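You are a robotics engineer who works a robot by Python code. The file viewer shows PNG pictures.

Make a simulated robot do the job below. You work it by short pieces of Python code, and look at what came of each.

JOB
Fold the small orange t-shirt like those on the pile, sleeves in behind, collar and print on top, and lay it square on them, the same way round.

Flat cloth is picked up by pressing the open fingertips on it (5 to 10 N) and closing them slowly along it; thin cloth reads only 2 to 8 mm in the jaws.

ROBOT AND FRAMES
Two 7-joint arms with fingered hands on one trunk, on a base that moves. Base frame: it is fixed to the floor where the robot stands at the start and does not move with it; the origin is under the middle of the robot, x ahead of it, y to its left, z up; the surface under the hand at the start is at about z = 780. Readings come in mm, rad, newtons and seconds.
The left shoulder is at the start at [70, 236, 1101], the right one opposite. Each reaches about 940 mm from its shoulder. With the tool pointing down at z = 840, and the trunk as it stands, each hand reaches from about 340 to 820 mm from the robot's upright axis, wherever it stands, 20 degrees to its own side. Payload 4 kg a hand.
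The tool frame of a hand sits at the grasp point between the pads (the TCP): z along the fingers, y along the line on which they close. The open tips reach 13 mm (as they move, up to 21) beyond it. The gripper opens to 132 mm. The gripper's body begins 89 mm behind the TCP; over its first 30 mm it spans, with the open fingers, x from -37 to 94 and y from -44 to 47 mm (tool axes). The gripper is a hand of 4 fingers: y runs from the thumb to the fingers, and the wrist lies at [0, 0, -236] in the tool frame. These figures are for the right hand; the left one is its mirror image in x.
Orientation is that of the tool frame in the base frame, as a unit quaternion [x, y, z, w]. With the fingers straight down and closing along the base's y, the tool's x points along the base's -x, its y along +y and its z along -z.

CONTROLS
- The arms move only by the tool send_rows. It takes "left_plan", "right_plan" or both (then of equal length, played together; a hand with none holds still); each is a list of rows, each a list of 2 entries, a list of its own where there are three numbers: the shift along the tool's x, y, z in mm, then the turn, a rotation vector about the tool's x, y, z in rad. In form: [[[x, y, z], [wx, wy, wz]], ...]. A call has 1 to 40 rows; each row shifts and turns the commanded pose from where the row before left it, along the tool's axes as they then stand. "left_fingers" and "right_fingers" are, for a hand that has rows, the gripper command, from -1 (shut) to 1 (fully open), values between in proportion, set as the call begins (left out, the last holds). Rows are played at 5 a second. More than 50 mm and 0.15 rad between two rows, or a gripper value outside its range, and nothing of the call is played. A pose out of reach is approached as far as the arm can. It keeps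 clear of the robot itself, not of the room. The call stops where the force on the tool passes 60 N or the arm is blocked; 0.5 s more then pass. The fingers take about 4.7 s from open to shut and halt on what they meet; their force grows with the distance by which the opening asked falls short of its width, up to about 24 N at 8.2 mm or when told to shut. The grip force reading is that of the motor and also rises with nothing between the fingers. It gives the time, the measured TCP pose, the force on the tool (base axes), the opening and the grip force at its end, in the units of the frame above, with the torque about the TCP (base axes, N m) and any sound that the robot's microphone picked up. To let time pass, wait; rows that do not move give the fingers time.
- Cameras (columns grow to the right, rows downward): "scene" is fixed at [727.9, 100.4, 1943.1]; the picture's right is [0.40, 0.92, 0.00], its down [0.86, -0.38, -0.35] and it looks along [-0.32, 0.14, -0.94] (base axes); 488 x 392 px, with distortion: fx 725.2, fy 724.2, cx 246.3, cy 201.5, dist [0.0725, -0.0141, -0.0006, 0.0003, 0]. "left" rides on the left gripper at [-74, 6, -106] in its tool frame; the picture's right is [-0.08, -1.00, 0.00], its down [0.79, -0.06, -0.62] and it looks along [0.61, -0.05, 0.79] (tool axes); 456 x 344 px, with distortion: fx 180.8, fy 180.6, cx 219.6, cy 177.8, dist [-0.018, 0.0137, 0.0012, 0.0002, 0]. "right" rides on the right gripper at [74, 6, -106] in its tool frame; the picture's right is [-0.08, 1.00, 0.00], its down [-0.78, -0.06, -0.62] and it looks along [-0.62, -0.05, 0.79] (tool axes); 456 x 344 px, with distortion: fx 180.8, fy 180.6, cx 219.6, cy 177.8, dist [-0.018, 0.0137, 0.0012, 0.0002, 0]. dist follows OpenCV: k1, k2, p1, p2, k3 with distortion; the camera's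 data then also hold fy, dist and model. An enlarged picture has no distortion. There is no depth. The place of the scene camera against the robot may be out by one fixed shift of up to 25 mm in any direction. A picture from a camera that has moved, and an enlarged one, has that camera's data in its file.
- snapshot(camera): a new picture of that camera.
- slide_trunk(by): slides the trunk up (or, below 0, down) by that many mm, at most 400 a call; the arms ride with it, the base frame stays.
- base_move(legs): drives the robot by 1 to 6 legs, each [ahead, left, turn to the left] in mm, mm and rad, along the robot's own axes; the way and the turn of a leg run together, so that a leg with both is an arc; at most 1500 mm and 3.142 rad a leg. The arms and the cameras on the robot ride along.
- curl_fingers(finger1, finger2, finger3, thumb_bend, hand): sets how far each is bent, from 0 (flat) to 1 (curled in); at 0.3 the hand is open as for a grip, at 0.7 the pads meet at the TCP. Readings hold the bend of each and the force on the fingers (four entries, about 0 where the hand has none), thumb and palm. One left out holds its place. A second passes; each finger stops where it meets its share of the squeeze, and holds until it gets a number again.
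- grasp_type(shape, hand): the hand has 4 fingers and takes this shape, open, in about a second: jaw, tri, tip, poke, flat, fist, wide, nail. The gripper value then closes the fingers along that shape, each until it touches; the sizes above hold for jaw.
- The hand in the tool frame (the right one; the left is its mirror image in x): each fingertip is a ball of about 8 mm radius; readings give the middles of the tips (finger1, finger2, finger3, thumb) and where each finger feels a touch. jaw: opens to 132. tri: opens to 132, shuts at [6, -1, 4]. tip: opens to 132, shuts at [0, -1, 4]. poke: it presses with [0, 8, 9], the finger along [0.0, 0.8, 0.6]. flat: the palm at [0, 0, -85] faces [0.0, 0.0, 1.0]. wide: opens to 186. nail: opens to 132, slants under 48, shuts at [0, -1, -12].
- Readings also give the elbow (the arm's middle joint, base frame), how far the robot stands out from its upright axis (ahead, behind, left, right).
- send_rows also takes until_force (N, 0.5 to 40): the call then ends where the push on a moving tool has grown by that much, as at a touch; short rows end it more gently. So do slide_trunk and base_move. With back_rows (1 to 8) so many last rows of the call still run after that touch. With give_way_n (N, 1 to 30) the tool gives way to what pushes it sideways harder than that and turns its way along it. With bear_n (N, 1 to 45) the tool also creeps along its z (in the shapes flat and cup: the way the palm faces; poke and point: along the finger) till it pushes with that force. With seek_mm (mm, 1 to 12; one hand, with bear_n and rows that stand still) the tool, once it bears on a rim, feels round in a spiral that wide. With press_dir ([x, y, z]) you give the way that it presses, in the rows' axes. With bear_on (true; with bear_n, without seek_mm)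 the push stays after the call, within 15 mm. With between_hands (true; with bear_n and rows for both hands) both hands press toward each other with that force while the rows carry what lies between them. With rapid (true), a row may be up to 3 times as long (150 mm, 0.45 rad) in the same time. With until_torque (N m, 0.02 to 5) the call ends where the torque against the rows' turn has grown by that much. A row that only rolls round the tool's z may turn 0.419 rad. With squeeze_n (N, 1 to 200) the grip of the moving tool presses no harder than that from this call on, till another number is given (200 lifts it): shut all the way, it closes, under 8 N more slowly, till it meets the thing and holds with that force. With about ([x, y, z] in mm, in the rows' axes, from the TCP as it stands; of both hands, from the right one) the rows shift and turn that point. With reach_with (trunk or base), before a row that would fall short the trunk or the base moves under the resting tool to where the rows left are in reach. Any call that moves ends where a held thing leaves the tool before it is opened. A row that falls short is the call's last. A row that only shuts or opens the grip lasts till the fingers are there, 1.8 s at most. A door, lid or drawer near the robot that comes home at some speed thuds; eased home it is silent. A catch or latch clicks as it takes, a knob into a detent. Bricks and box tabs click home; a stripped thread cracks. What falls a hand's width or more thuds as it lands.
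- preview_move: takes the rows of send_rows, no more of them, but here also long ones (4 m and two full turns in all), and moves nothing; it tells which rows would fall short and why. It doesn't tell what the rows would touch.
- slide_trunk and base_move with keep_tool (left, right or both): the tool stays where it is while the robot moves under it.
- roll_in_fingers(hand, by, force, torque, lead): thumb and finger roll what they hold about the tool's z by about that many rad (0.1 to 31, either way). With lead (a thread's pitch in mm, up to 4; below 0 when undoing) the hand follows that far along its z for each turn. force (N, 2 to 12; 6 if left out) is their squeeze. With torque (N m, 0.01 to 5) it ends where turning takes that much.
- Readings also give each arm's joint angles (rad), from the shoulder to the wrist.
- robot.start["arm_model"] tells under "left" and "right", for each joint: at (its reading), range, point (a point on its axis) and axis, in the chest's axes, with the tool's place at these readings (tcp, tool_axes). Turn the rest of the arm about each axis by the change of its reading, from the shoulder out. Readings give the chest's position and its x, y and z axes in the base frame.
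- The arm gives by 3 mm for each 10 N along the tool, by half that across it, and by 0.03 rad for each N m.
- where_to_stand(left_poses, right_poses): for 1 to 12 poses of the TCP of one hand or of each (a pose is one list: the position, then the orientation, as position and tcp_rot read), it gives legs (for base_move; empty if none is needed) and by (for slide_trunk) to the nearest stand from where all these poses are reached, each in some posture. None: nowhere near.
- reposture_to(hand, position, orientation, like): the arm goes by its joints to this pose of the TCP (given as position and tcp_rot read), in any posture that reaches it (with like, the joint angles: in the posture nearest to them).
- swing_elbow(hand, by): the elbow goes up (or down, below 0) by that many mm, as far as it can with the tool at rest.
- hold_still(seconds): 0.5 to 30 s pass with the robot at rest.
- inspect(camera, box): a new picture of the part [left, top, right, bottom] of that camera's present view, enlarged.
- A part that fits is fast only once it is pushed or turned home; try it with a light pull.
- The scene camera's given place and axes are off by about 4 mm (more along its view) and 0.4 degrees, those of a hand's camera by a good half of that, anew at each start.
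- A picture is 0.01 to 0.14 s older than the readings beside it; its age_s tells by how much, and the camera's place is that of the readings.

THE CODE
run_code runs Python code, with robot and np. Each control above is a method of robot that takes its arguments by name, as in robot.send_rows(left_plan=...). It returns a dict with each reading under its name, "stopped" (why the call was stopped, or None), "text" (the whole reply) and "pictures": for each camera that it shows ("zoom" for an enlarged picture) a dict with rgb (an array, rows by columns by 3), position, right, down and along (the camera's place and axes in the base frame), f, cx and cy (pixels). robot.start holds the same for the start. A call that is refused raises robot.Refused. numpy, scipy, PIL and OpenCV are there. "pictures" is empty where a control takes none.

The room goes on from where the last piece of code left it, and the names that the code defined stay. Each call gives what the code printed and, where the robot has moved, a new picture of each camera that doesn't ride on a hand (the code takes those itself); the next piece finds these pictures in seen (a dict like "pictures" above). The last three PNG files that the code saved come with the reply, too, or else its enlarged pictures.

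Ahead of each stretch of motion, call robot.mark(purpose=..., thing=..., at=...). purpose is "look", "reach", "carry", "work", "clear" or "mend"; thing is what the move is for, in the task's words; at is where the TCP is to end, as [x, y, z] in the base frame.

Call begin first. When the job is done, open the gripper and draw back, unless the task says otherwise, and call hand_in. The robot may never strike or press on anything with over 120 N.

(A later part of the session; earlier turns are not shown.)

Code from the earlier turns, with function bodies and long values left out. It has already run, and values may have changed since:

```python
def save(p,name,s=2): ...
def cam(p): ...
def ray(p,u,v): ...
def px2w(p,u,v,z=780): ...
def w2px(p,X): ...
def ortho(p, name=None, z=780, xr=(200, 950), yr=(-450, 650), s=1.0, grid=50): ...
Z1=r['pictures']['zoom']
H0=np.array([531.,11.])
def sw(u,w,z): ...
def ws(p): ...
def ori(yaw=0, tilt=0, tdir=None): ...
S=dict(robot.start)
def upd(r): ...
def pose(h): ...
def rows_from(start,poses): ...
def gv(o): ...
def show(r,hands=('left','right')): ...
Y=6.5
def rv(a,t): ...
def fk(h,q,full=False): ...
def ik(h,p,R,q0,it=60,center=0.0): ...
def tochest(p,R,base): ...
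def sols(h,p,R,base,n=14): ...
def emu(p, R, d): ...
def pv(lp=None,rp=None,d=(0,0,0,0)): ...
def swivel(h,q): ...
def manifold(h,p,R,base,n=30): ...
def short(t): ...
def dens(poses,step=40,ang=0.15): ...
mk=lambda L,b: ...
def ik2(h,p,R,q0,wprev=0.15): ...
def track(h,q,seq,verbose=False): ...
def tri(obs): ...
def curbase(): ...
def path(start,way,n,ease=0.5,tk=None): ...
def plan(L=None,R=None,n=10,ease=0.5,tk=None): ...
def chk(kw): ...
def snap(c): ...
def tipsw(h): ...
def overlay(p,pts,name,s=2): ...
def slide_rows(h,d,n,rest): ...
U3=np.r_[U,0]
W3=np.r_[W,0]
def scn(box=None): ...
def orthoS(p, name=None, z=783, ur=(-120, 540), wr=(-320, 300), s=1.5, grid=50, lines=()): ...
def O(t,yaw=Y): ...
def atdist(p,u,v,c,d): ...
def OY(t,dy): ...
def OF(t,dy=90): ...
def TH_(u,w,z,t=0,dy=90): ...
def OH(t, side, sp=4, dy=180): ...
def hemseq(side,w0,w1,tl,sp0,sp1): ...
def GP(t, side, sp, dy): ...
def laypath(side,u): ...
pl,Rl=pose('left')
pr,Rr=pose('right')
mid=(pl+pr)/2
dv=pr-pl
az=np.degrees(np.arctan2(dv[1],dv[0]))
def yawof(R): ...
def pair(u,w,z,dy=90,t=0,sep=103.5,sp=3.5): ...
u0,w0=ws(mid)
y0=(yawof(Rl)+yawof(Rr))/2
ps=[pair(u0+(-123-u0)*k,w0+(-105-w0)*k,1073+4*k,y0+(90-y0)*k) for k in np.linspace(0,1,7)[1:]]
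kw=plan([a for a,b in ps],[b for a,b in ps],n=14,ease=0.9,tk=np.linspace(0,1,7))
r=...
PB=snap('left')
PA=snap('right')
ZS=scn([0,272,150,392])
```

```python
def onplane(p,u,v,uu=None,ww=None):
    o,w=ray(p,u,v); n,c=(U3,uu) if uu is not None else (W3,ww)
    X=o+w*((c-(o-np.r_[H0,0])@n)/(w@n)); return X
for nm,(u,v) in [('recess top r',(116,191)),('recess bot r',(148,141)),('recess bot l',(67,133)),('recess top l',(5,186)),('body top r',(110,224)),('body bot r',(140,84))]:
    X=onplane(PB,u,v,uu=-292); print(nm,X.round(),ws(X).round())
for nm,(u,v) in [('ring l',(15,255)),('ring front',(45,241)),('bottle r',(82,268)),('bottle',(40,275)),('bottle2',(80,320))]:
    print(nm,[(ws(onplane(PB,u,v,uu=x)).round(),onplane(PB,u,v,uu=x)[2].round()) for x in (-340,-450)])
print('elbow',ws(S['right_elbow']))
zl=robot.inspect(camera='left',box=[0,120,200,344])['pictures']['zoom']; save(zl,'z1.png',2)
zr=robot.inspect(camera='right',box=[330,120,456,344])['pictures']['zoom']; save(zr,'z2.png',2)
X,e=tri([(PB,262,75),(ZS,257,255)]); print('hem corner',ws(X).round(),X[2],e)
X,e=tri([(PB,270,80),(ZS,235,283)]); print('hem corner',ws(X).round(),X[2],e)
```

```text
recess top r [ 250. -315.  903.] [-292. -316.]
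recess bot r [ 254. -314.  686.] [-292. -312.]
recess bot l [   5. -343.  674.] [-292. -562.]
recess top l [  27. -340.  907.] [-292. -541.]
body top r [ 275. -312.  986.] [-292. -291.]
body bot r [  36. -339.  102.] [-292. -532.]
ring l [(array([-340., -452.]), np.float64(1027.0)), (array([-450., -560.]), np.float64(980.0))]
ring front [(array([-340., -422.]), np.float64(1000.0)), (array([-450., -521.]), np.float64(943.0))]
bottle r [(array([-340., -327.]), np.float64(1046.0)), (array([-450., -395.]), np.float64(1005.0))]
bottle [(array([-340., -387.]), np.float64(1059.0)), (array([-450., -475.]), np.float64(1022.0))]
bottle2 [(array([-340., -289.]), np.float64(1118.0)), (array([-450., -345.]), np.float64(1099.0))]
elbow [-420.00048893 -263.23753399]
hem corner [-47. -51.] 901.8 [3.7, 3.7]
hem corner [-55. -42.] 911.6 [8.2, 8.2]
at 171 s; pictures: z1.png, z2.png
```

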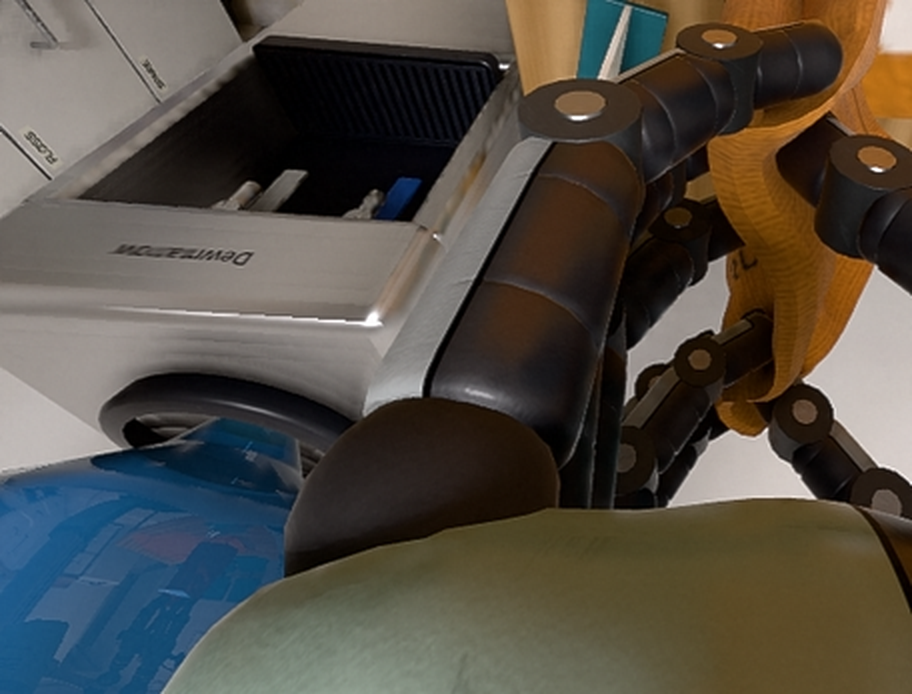

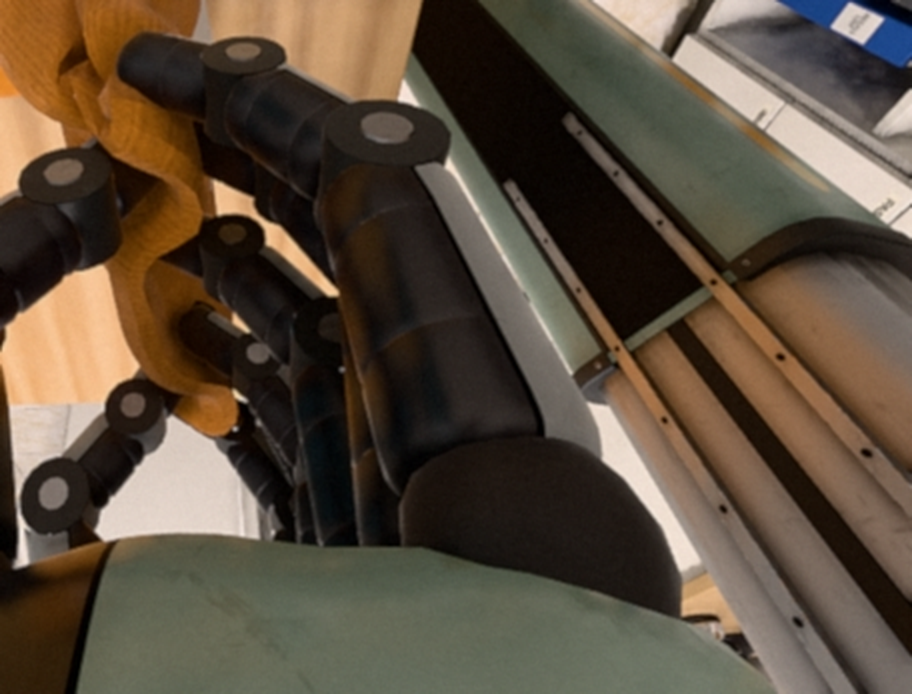

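```python
for nm,p,(u,v),us in [('L print',PB,(235,83),(-45,-55,-65)),('L hem',PB,(260,74),(-45,-55,-65)),('R print',PA,(186,46),(-205,-215,-225)),('R hem',PA,(163,64),(-185,-195,-205))]:
    print(nm,[(ws(onplane(p,u,v,uu=x)).round(),onplane(p,u,v,uu=x)[2].round()) for x in us])
print('pile far corners',[ws(px2w(PB,u,v,833)).round() for u,v in [(357,75),(315,157)]],[ws(px2w(PA,u,v,833)).round() for u,v in [(88,66),(127,152)]])
r=upd(robot.swing_elbow(hand='right',by=90)); show(r); print(ws(r['right_elbow']),r['stands out'])
```

```text
L print [(array([-45., -90.]), np.float64(951.0)), (array([-55., -86.]), np.float64(908.0)), (array([-65., -83.]), np.float64(866.0))]
L hem [(array([-45., -51.]), np.float64(889.0)), (array([-55., -40.]), np.float64(835.0)), (array([-65., -29.]), np.float64(781.0))]
R print [(array([-205.,  -16.]), np.float64(570.0)), (array([-215.,  -35.]), np.float64(693.0)), (array([-225.,  -55.]), np.float64(816.0))]
R hem [(array([-185.,   26.]), np.float64(689.0)), (array([-195.,    6.]), np.float64(759.0)), (array([-205.,  -14.]), np.float64(830.0))]
pile far corners [array([-43., 124.]), array([-212.,  125.])] [array([-212.,  110.]), array([-42., 116.])]
t 172.4 stopped None
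left pos [434.2, -71.4, 1076.5] uw [ -70.9 -105.5] F [0.4, -1.5, 0.1] w 2.9 g 23.9 ff [0.0, 0.1, 0.0, 0.0, 0.0, 0.0]
   tips [[-23.4, -10.0, -0.2], [-0.3, 5.8, 6.9], [23.4, -1.8, 2.7], [0.4, -14.6, 1.0]] q [1.983, -0.009, -1.826, 2.042, -1.112, 0.208, 0.826] elb [537.0, 194.0, 1491.1]
right pos [445.4, -173.9, 1077.7] uw [-174. -106.] F [-0.3, 0.9, -0.4] w 1.6 g 24.0 ff [0.0, 0.1, 0.0, 0.0, 0.1, 0.0]
   tips [[22.9, -4.1, 1.9], [-0.6, 7.1, 6.7], [-22.9, -8.5, 2.4], [0.5, -12.2, 1.9]] q [2.374, 0.583, -2.442, 2.374, -0.817, 0.236, -0.318] elb [311.0, -382.8, 1559.9]
[-366.36388974 -263.16523383] [480.0, 290.0, 300.0, 490.0]
at 173 s; pictures: scene
```

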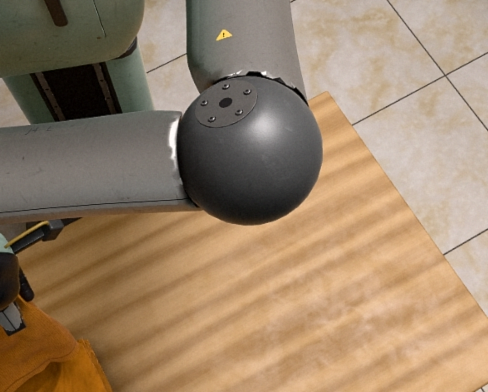

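```python
ps=[pair(-120,-135,1058,89,10),pair(-118,-150,1028,88,18),pair(-118,-135,1012,88,20),pair(-119,-95,1003,88,20),pair(-120,-55,988,88,20)]
ps2=[pair(-123,0,955,88,20),pair(-126,55,908,88,20),pair(-127,90,866,88,20)]
print(short(pv([a for a,b in ps+ps2],[b for a,b in ps+ps2])))
kw=plan([a for a,b in ps],[b for a,b in ps],n=16,ease=0.4,tk=[0,.22,.42,.58,.8,1])
if chk(kw):
    r=upd(robot.send_rows(**kw)); show(r); print(ws(r['right_elbow']))
PB=snap('left'); PA=snap('right'); save(PB,'pb.png'); save(PA,'pa.png'); ZS=scn([0,272,150,392]); save(ZS,'z3.png')
```

```text
every row is in reach
left_plan max step 13.9 0.05
right_plan max step 13.9 0.051
every row is in reach
t 176.5 stopped None
left pos [487.0, -62.8, 986.5] uw [-68.3 -52.1] F [0.3, -0.5, 0.1] w 2.6 g 24.1 ff [0.1, 0.0, 0.1, 0.0, 0.0, 0.0]
   tips [[-23.4, -10.0, -0.2], [-0.3, 6.3, 7.2], [23.4, -1.8, 2.7], [0.2, -13.0, 0.9]] q [1.737, 0.115, -2.014, 1.705, -0.953, 0.415, 0.36] elb [571.0, 231.9, 1403.2]
right pos [494.6, -165.9, 989.5] uw [-171.6  -56.2] F [-0.2, 0.5, -0.9] w 1.3 g 23.9 ff [0.0, 0.1, 0.1, 0.0, 0.0, 0.0]
   tips [[22.9, -4.1, 1.9], [0.1, 9.3, 6.5], [-22.9, -8.5, 2.4], [0.5, -12.2, 1.9]] q [1.869, 0.408, -2.229, 1.796, -1.126, 0.483, -0.557] elb [415.1, -346.0, 1437.0]
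[-341.5849     -155.56852539]
at 177 s; pictures: scene, pb.png, pa.png, z3.png
```

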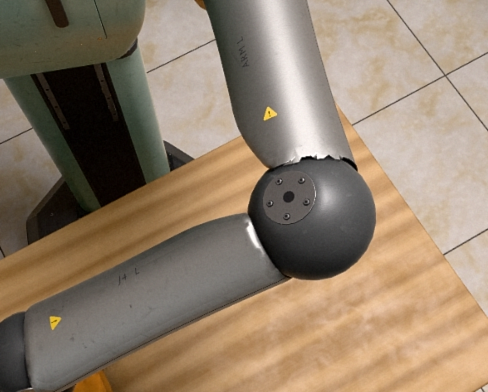

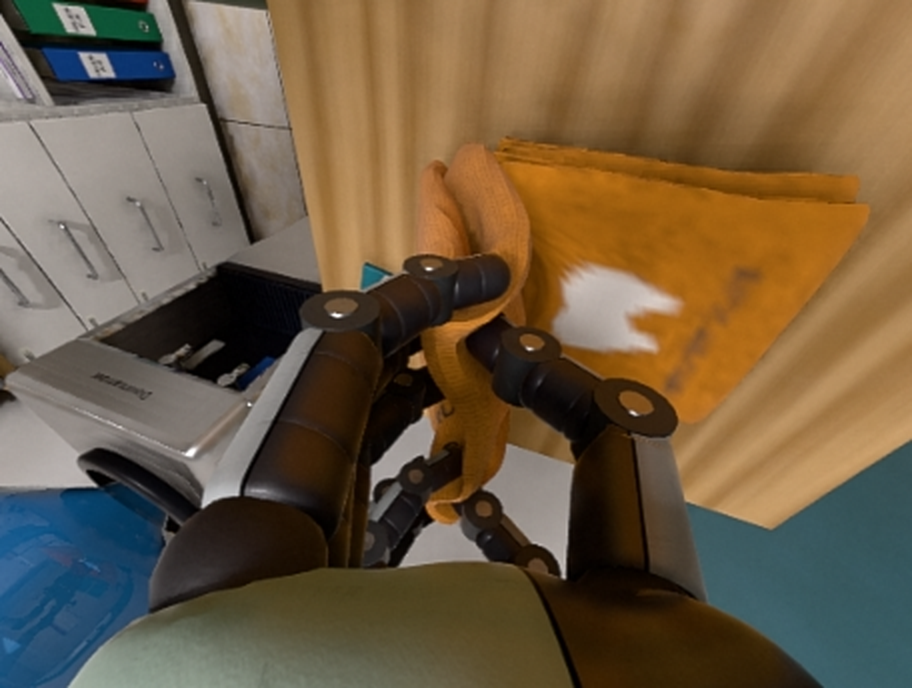

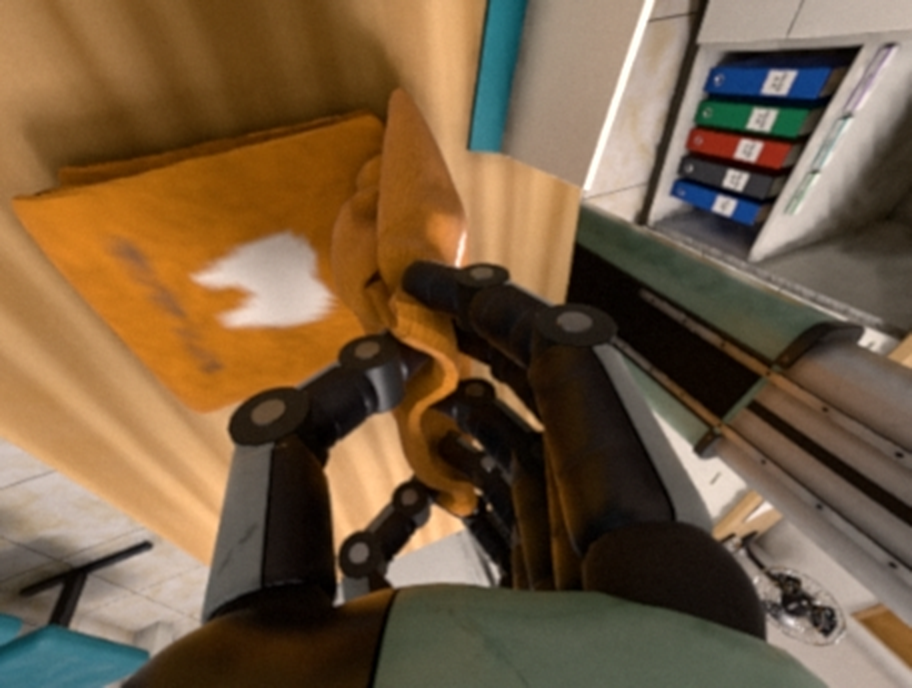

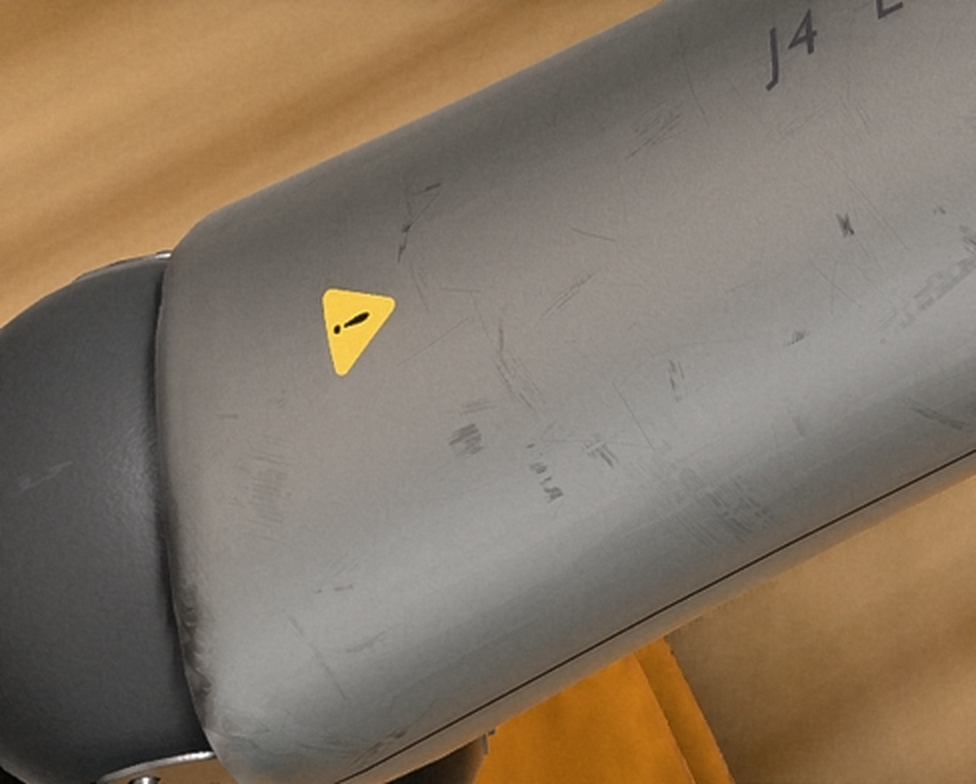

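```python
for z in (815,835): print(z,'L print',ws(px2w(PB,217,81,z)).round(),'L hem',ws(px2w(PB,237,72,z)).round(),'R print',ws(px2w(PA,199,45,z)).round(),'R hem',ws(px2w(PA,187,78,z)).round(),'pile near L/R',ws(px2w(PB,249,78,z)).round(),ws(px2w(PA,185,58,z)).round())
ps2=[pair(-119,-5,958,88,20),pair(-122,45,918,88,20)]
kw=plan([a for a,b in ps2],[b for a,b in ps2],n=9,ease=0.5,tk=[0,.48,1])
if chk(kw):
    r=upd(robot.send_rows(**kw)); show(r)
PB=snap('left'); PA=snap('right'); save(PB,'pb.png'); save(PA,'pa.png'); ZS=scn([0,272,150,392]); save(ZS,'z3.png')
```

```text
815 L print [ -53. -120.] L hem [-39. -91.] R print [-227. -101.] R hem [-194.  -77.] pile near L/R [-44. -74.] [-217.  -80.]
835 L print [ -49. -112.] L hem [-35. -86.] R print [-229.  -96.] R hem [-198.  -74.] pile near L/R [-40. -70.] [-219.  -77.]
left_plan max step 16.7 0.0
right_plan max step 16.8 0.002
every row is in reach
t 179.1 stopped None
left pos [585.6, -53.9, 918.1] uw [-70.7  46.9] F [-0.1, -0.5, 0.4] w 2.6 g 24.3 ff [0.1, 0.0, 0.0, 0.1, 0.0, 0.1]
   tips [[-23.4, -10.0, -0.2], [-0.3, 6.3, 7.2], [23.4, -1.8, 2.7], [0.2, -13.0, 0.9]] q [1.639, 0.03, -2.197, 1.293, -0.89, 0.567, 0.082] elb [566.9, 204.8, 1363.0]
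right pos [592.7, -156.8, 919.7] uw [-173.7   42.3] F [-0.2, 0.5, -0.7] w 1.3 g 23.8 ff [0.0, 0.1, 0.1, 0.1, 0.1, 0.0]
   tips [[22.9, -4.1, 1.9], [0.1, 9.3, 6.5], [-22.9, -8.5, 2.4], [0.5, -12.2, 1.9]] q [1.642, 0.152, -2.25, 1.203, -1.183, 0.576, -0.84] elb [461.1, -267.2, 1363.2]
at 179 s; pictures: scene, pb.png, pa.png, z3.png
```

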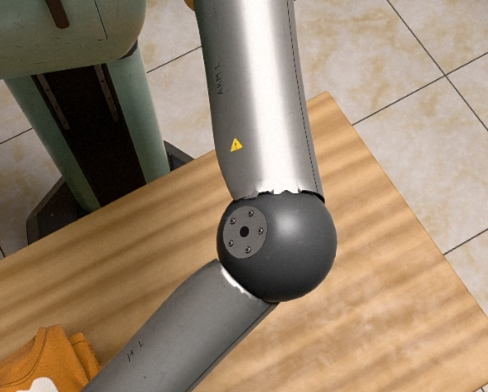

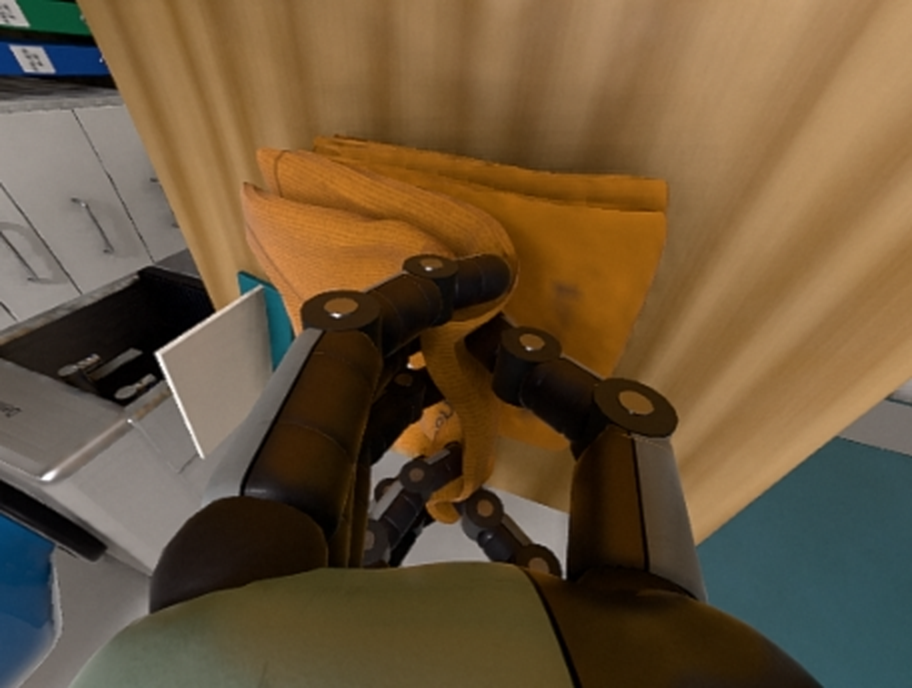

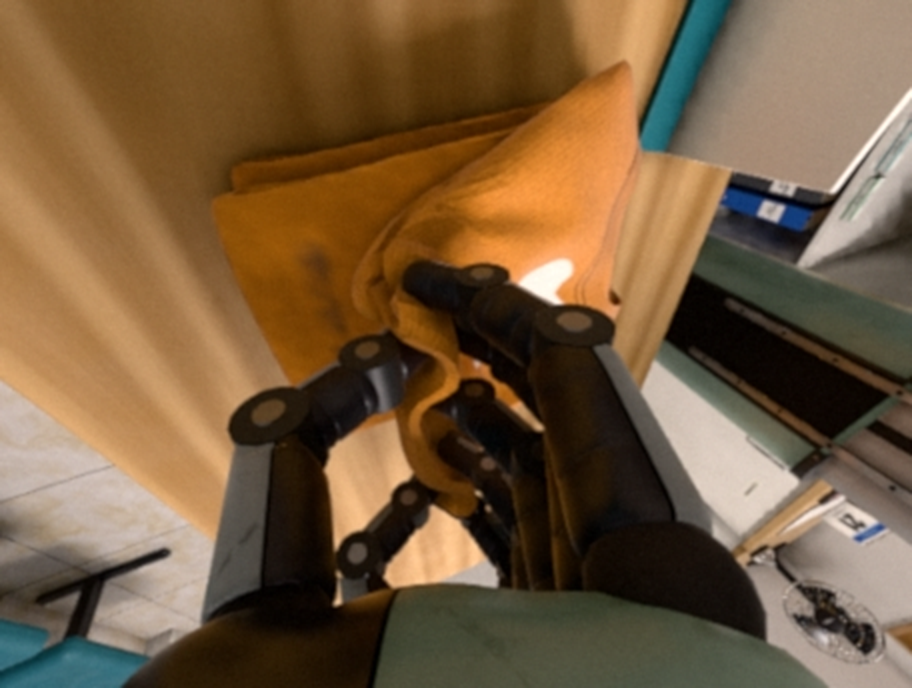

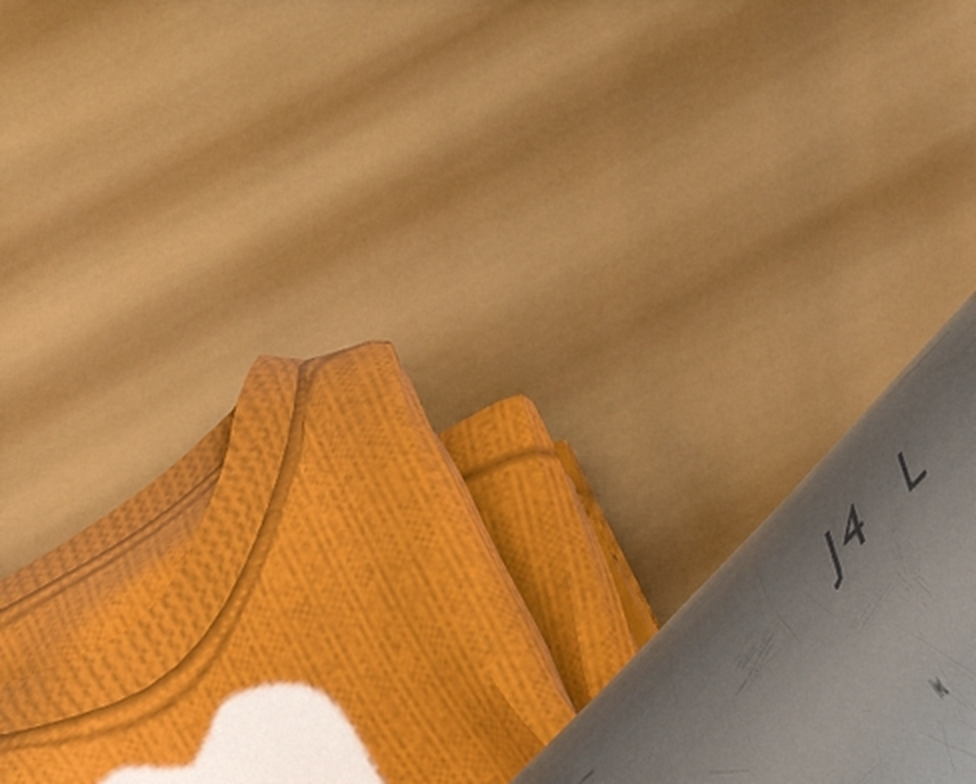

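```python
ps2=[pair(-123,76,893,88.5,20),pair(-124,91,868,89,20)]
kw=plan([a for a,b in ps2],[b for a,b in ps2],n=8,ease=0.7,tk=[0,.56,1])
if chk(kw):
    r=upd(robot.send_rows(**kw)); show(r)
PB=snap('left'); PA=snap('right'); save(PB,'pb.png'); save(PA,'pa.png'); ZS=scn([0,272,150,392]); save(ZS,'z3.png')
```

```text
left_plan max step 11.4 0.003
right_plan max step 11.7 0.003
every row is in reach
t 181.6 stopped None
left pos [629.6, -50.7, 868.4] uw [-72.5  91. ] F [-0.5, -1.1, 6.1] w 2.6 g 24.8 ff [0.1, 0.0, 0.0, 0.0, 0.1, 0.0]
   tips [[-23.4, -10.0, -0.2], [-0.3, 6.3, 7.2], [23.4, -1.8, 2.7], [0.2, -13.0, 0.9]] q [1.599, -0.112, -2.508, 1.054, -0.578, 0.763, 0.182] elb [554.0, 164.8, 1343.0]
right pos [642.0, -153.0, 870.2] uw [-175.5   91.7] F [-1.5, -0.2, 4.8] w 1.3 g 24.5 ff [0.0, 0.1, 0.1, 0.0, 0.0, 0.0]
   tips [[22.9, -2.9, 2.3], [0.1, 9.3, 6.5], [-22.9, -8.5, 2.4], [0.5, -12.2, 1.9]] q [1.473, -0.106, -2.487, 0.684, -1.127, 0.84, -1.004] elb [471.2, -183.0, 1300.0]
at 182 s; pictures: scene, pb.png, pa.png, z3.png
```

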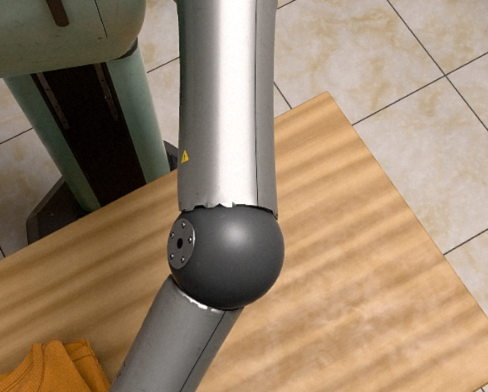

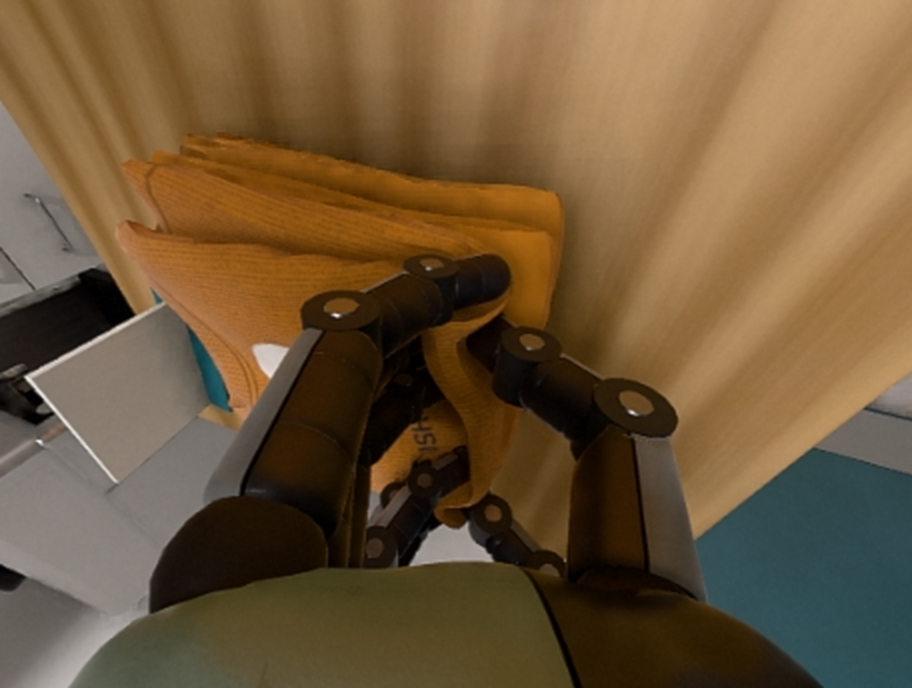

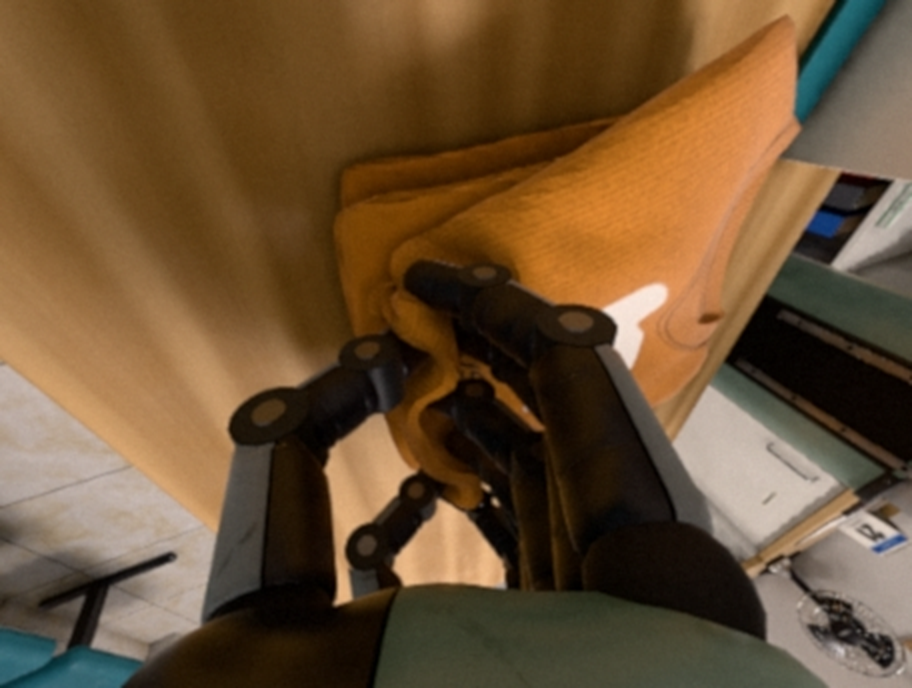

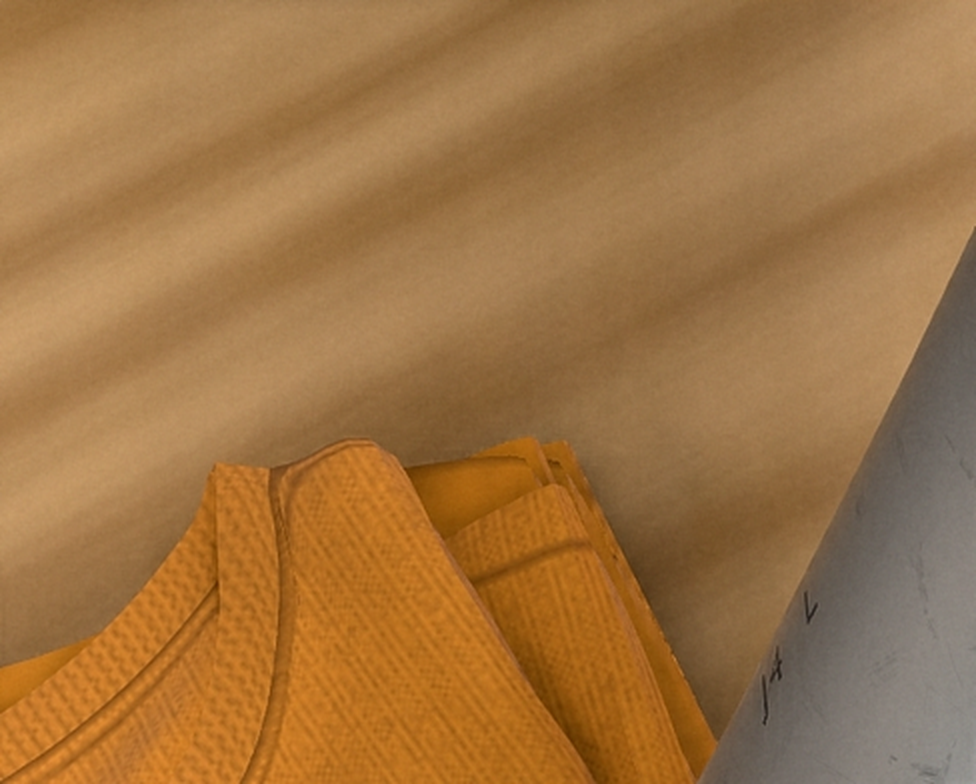

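```python
for nm,o in [('L shoulder',[(PB,60,113),(ZS,180,220)]),('L hem',[(PB,62,82),(ZS,276,243)]),('pile top L',[(PB,77,77),(ZS,263,230)]),('pile low L',[(PB,94,68),(ZS,283,221)])]:
    X,e=tri(o); print(nm,ws(X).round(1),X[2],e)
for z in (845,860,875): print(z,'R shoulder',ws(px2w(PA,393,8,z)).round(),'R collar',ws(px2w(PA,400,63,z)).round(),'L collar',ws(px2w(ZS,108,232,z)).round(),'L sh',ws(px2w(ZS,180,220,z)).round())
orthoS(PB,'pl.png',z=860,ur=(-300,20),wr=(-180,170),s=2.5,grid=25); orthoS(PA,'pr.png',z=860,ur=(-300,20),wr=(-180,170),s=2.5,grid=25); orthoS(ZS,'pz.png',z=860,ur=(-300,20),wr=(-180,170),s=2.5,grid=25);
```

```text
L shoulder [ -79.6 -100.3] 841.7 [2.2, 2.2]
L hem [-44.7 -67.1] 846.0 [2.8, 2.8]
pile top L [-48.8 -82.6] 819.7 [4.2, 4.2]
pile low L [-43.3 -88.4] 792.3 [2.4, 2.4]
845 R shoulder [-247.  -54.] R collar [-209.  -92.] L collar [-112. -110.] L sh [-81. -99.]
860 R shoulder [-248.  -33.] R collar [-215.  -66.] L collar [-110. -106.] L sh [-79. -94.]
875 R shoulder [-249.  -12.] R collar [-221.  -40.] L collar [-107. -101.] L sh [-77. -90.]
at 182 s; pictures: pl.png, pr.png, pz.png
```

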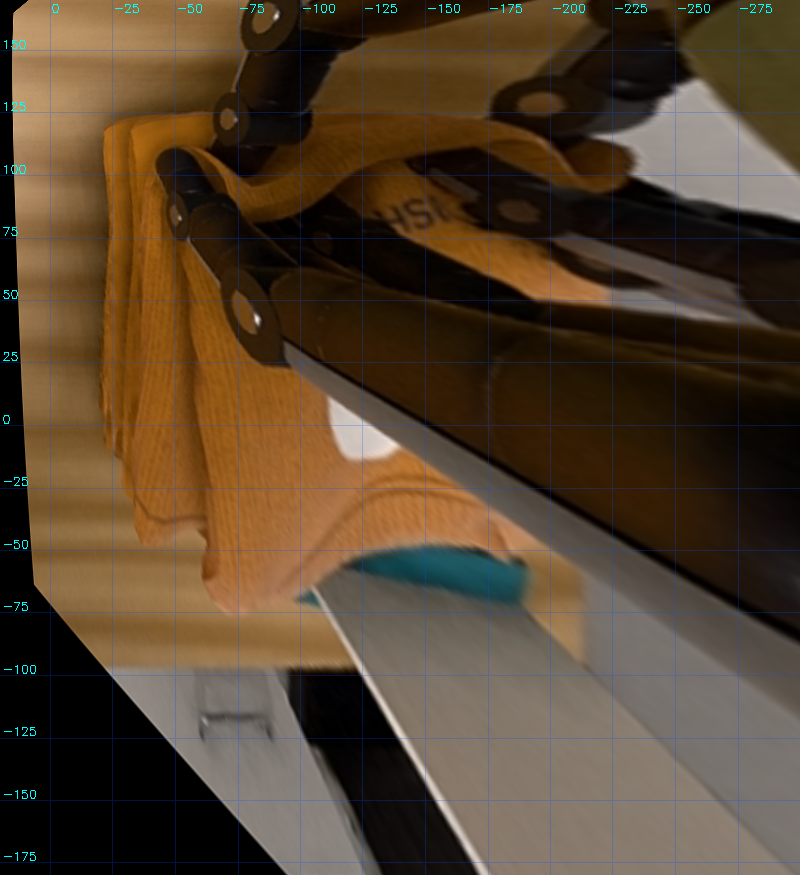

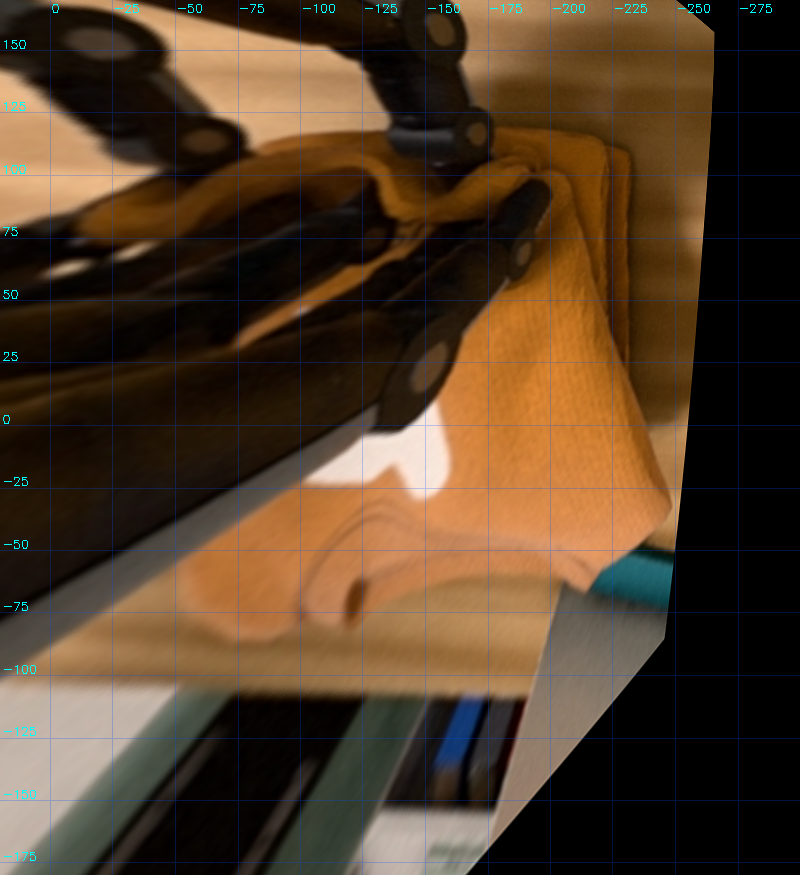

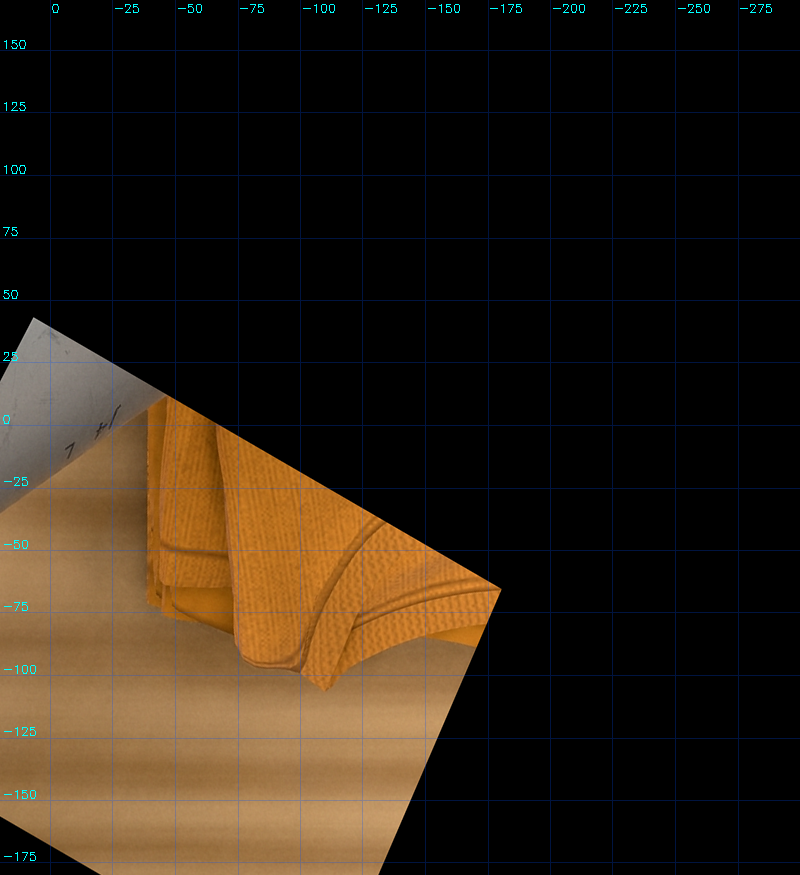

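```python
robot.mark(purpose='clear',thing='folded edge of the t-shirt',at=list(map(float,sw(-71,60,960))))
ps=[pair(-124,95,874,89,18),pair(-124,108,880,89,8),pair(-124,122,884,89,2),pair(-124,140,890,89,0),pair(-124,125,940,89,0,115),pair(-124,60,975,89,0,130)]
kw=plan([a for a,b in ps],[b for a,b in ps],n=22,ease=0.15,tk=[0,.12,.3,.45,.58,.76,1])
if chk(kw):
    r=upd(robot.send_rows(**kw,left_fingers=gv(44),right_fingers=gv(44))); show(r)
PB=snap('left'); PA=snap('right'); save(PB,'pb.png'); save(PA,'pa.png'); ZS=scn([0,272,150,392]); save(ZS,'z3.png')
```

```text
left_plan max step 17.1 0.045
right_plan max step 17.1 0.045
every row is in reach
t 186.5 stopped None
left pos [599.7, -40.7, 972.2] uw [-59.1  62.4] F [0.6, -0.1, 0.2] w 44.5 g 0.0 ff [0.0, 0.0, 0.0, 0.0, 0.0, 0.0]
   tips [[-23.1, 29.7, 4.8], [0.6, 30.0, 5.0], [23.0, 29.8, 5.0], [0.1, -31.5, 3.7]] q [1.749, 0.127, -2.047, 1.632, -1.047, 0.134, 0.258] elb [570.9, 237.0, 1407.1]
right pos [609.1, -170.3, 974.5] uw [-189.    57.1] F [-0.2, -0.4, -0.5] w 45.4 g 0.1 ff [0.1, 0.0, 0.0, 0.0, 0.0, 0.1]
   tips [[23.3, 29.4, 5.1], [0.3, 30.3, 5.4], [-22.9, 30.2, 4.5], [0.2, -32.1, 3.6]] q [1.744, 0.469, -2.058, 1.655, -1.105, 0.155, -0.71] elb [410.9, -362.9, 1400.0]
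at 187 s; pictures: scene, pb.png, pa.png, z3.png
```

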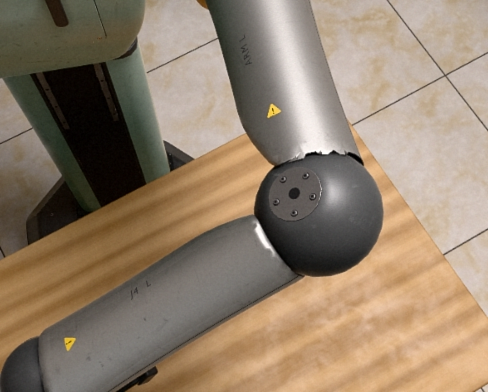

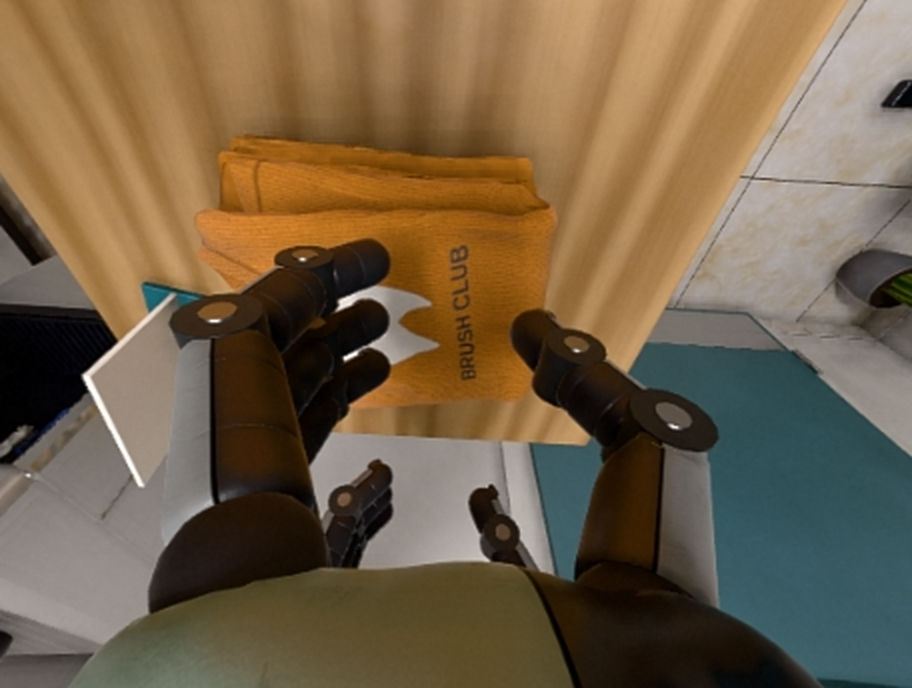

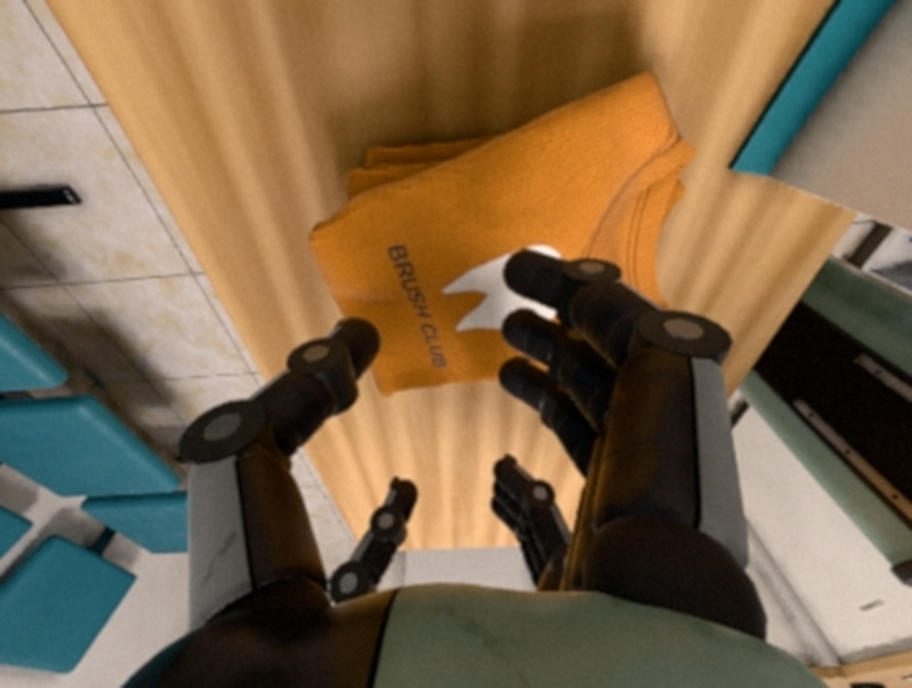

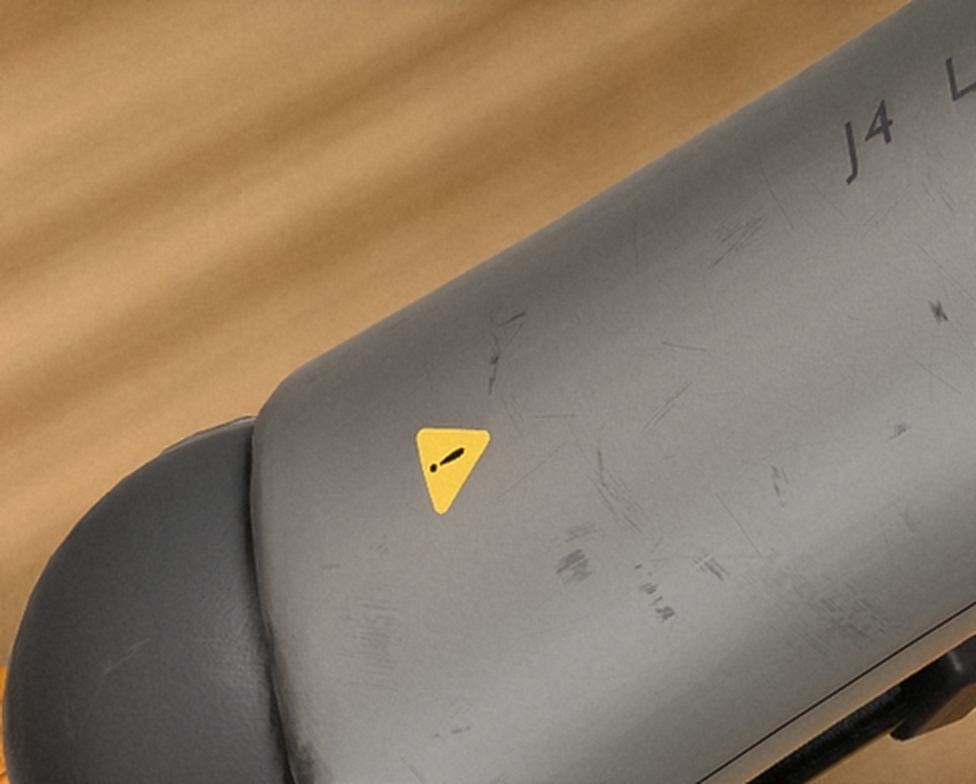

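```python
PB=snap('left'); PA=snap('right')
save(PB,'l.png'); save(PA,'r.png')
print(pose('left'),pose('right'))
```

```text
(array([599.7, -40.7, 972.2]), Rotation.from_matrix(array([[ 0.10158148, -0.99481702,  0.00450625],
                            [-0.99296973, -0.10166745, -0.06062042],
                            [ 0.06076436,  0.00168335, -0.99815072]]))) (array([ 609.1, -170.3,  974.5]), Rotation.from_matrix(array([[ 0.09739918, -0.99522892, -0.0057273 ],
                            [-0.99346667, -0.0975674 ,  0.05919948],
                            [-0.05947583, -0.0000761 , -0.99822974]])))
at 187 s; pictures: l.png, r.png
```

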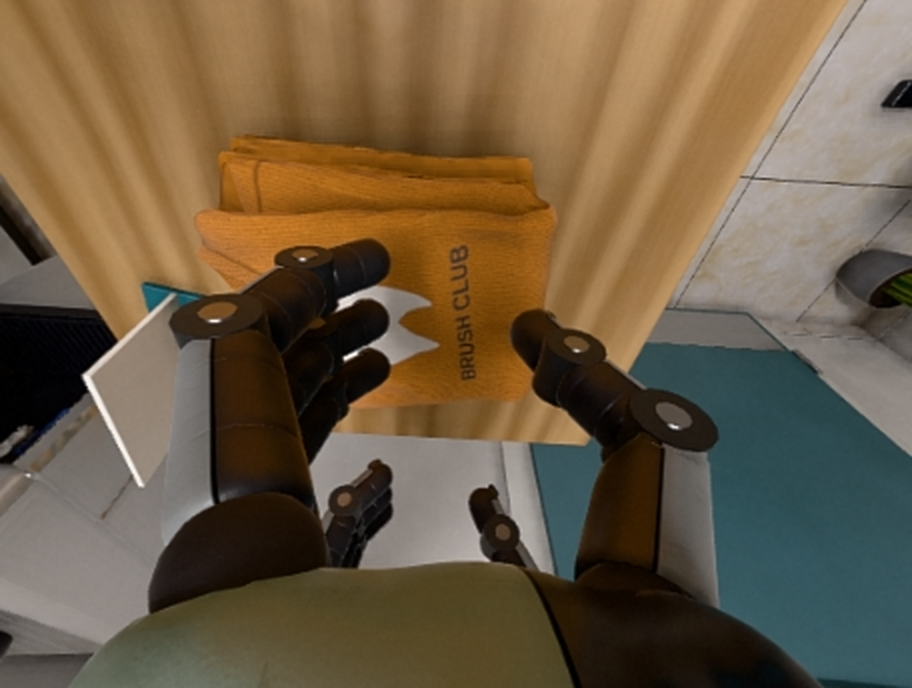

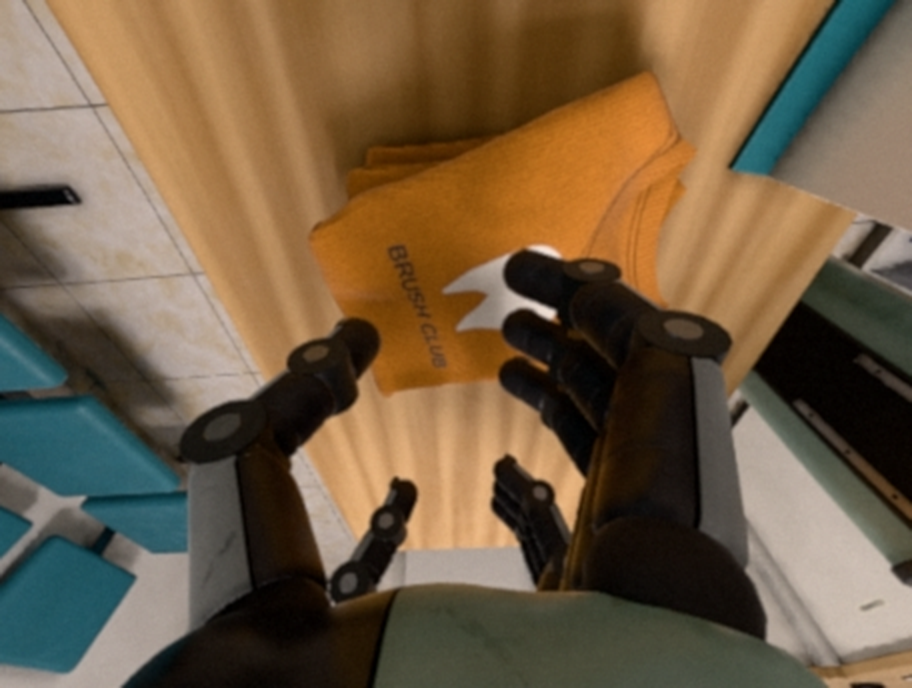

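```python
orthoS(PB,'ol.png',z=855,ur=(-300,20),wr=(-160,170),s=3,grid=25)
orthoS(PA,'or.png',z=855,ur=(-300,20),wr=(-160,170),s=3,grid=25)
print(PB['position'],PA['position'],ws(np.array(PB['position'])),ws(np.array(PA['position'])))
```

```text
[ 586.4   38.2 1073.6] [ 610.6 -250.3 1075.2] [20.75369643 58.12300822] [-268.6313017    49.50831995]
at 187 s; pictures: ol.png, or.png
```

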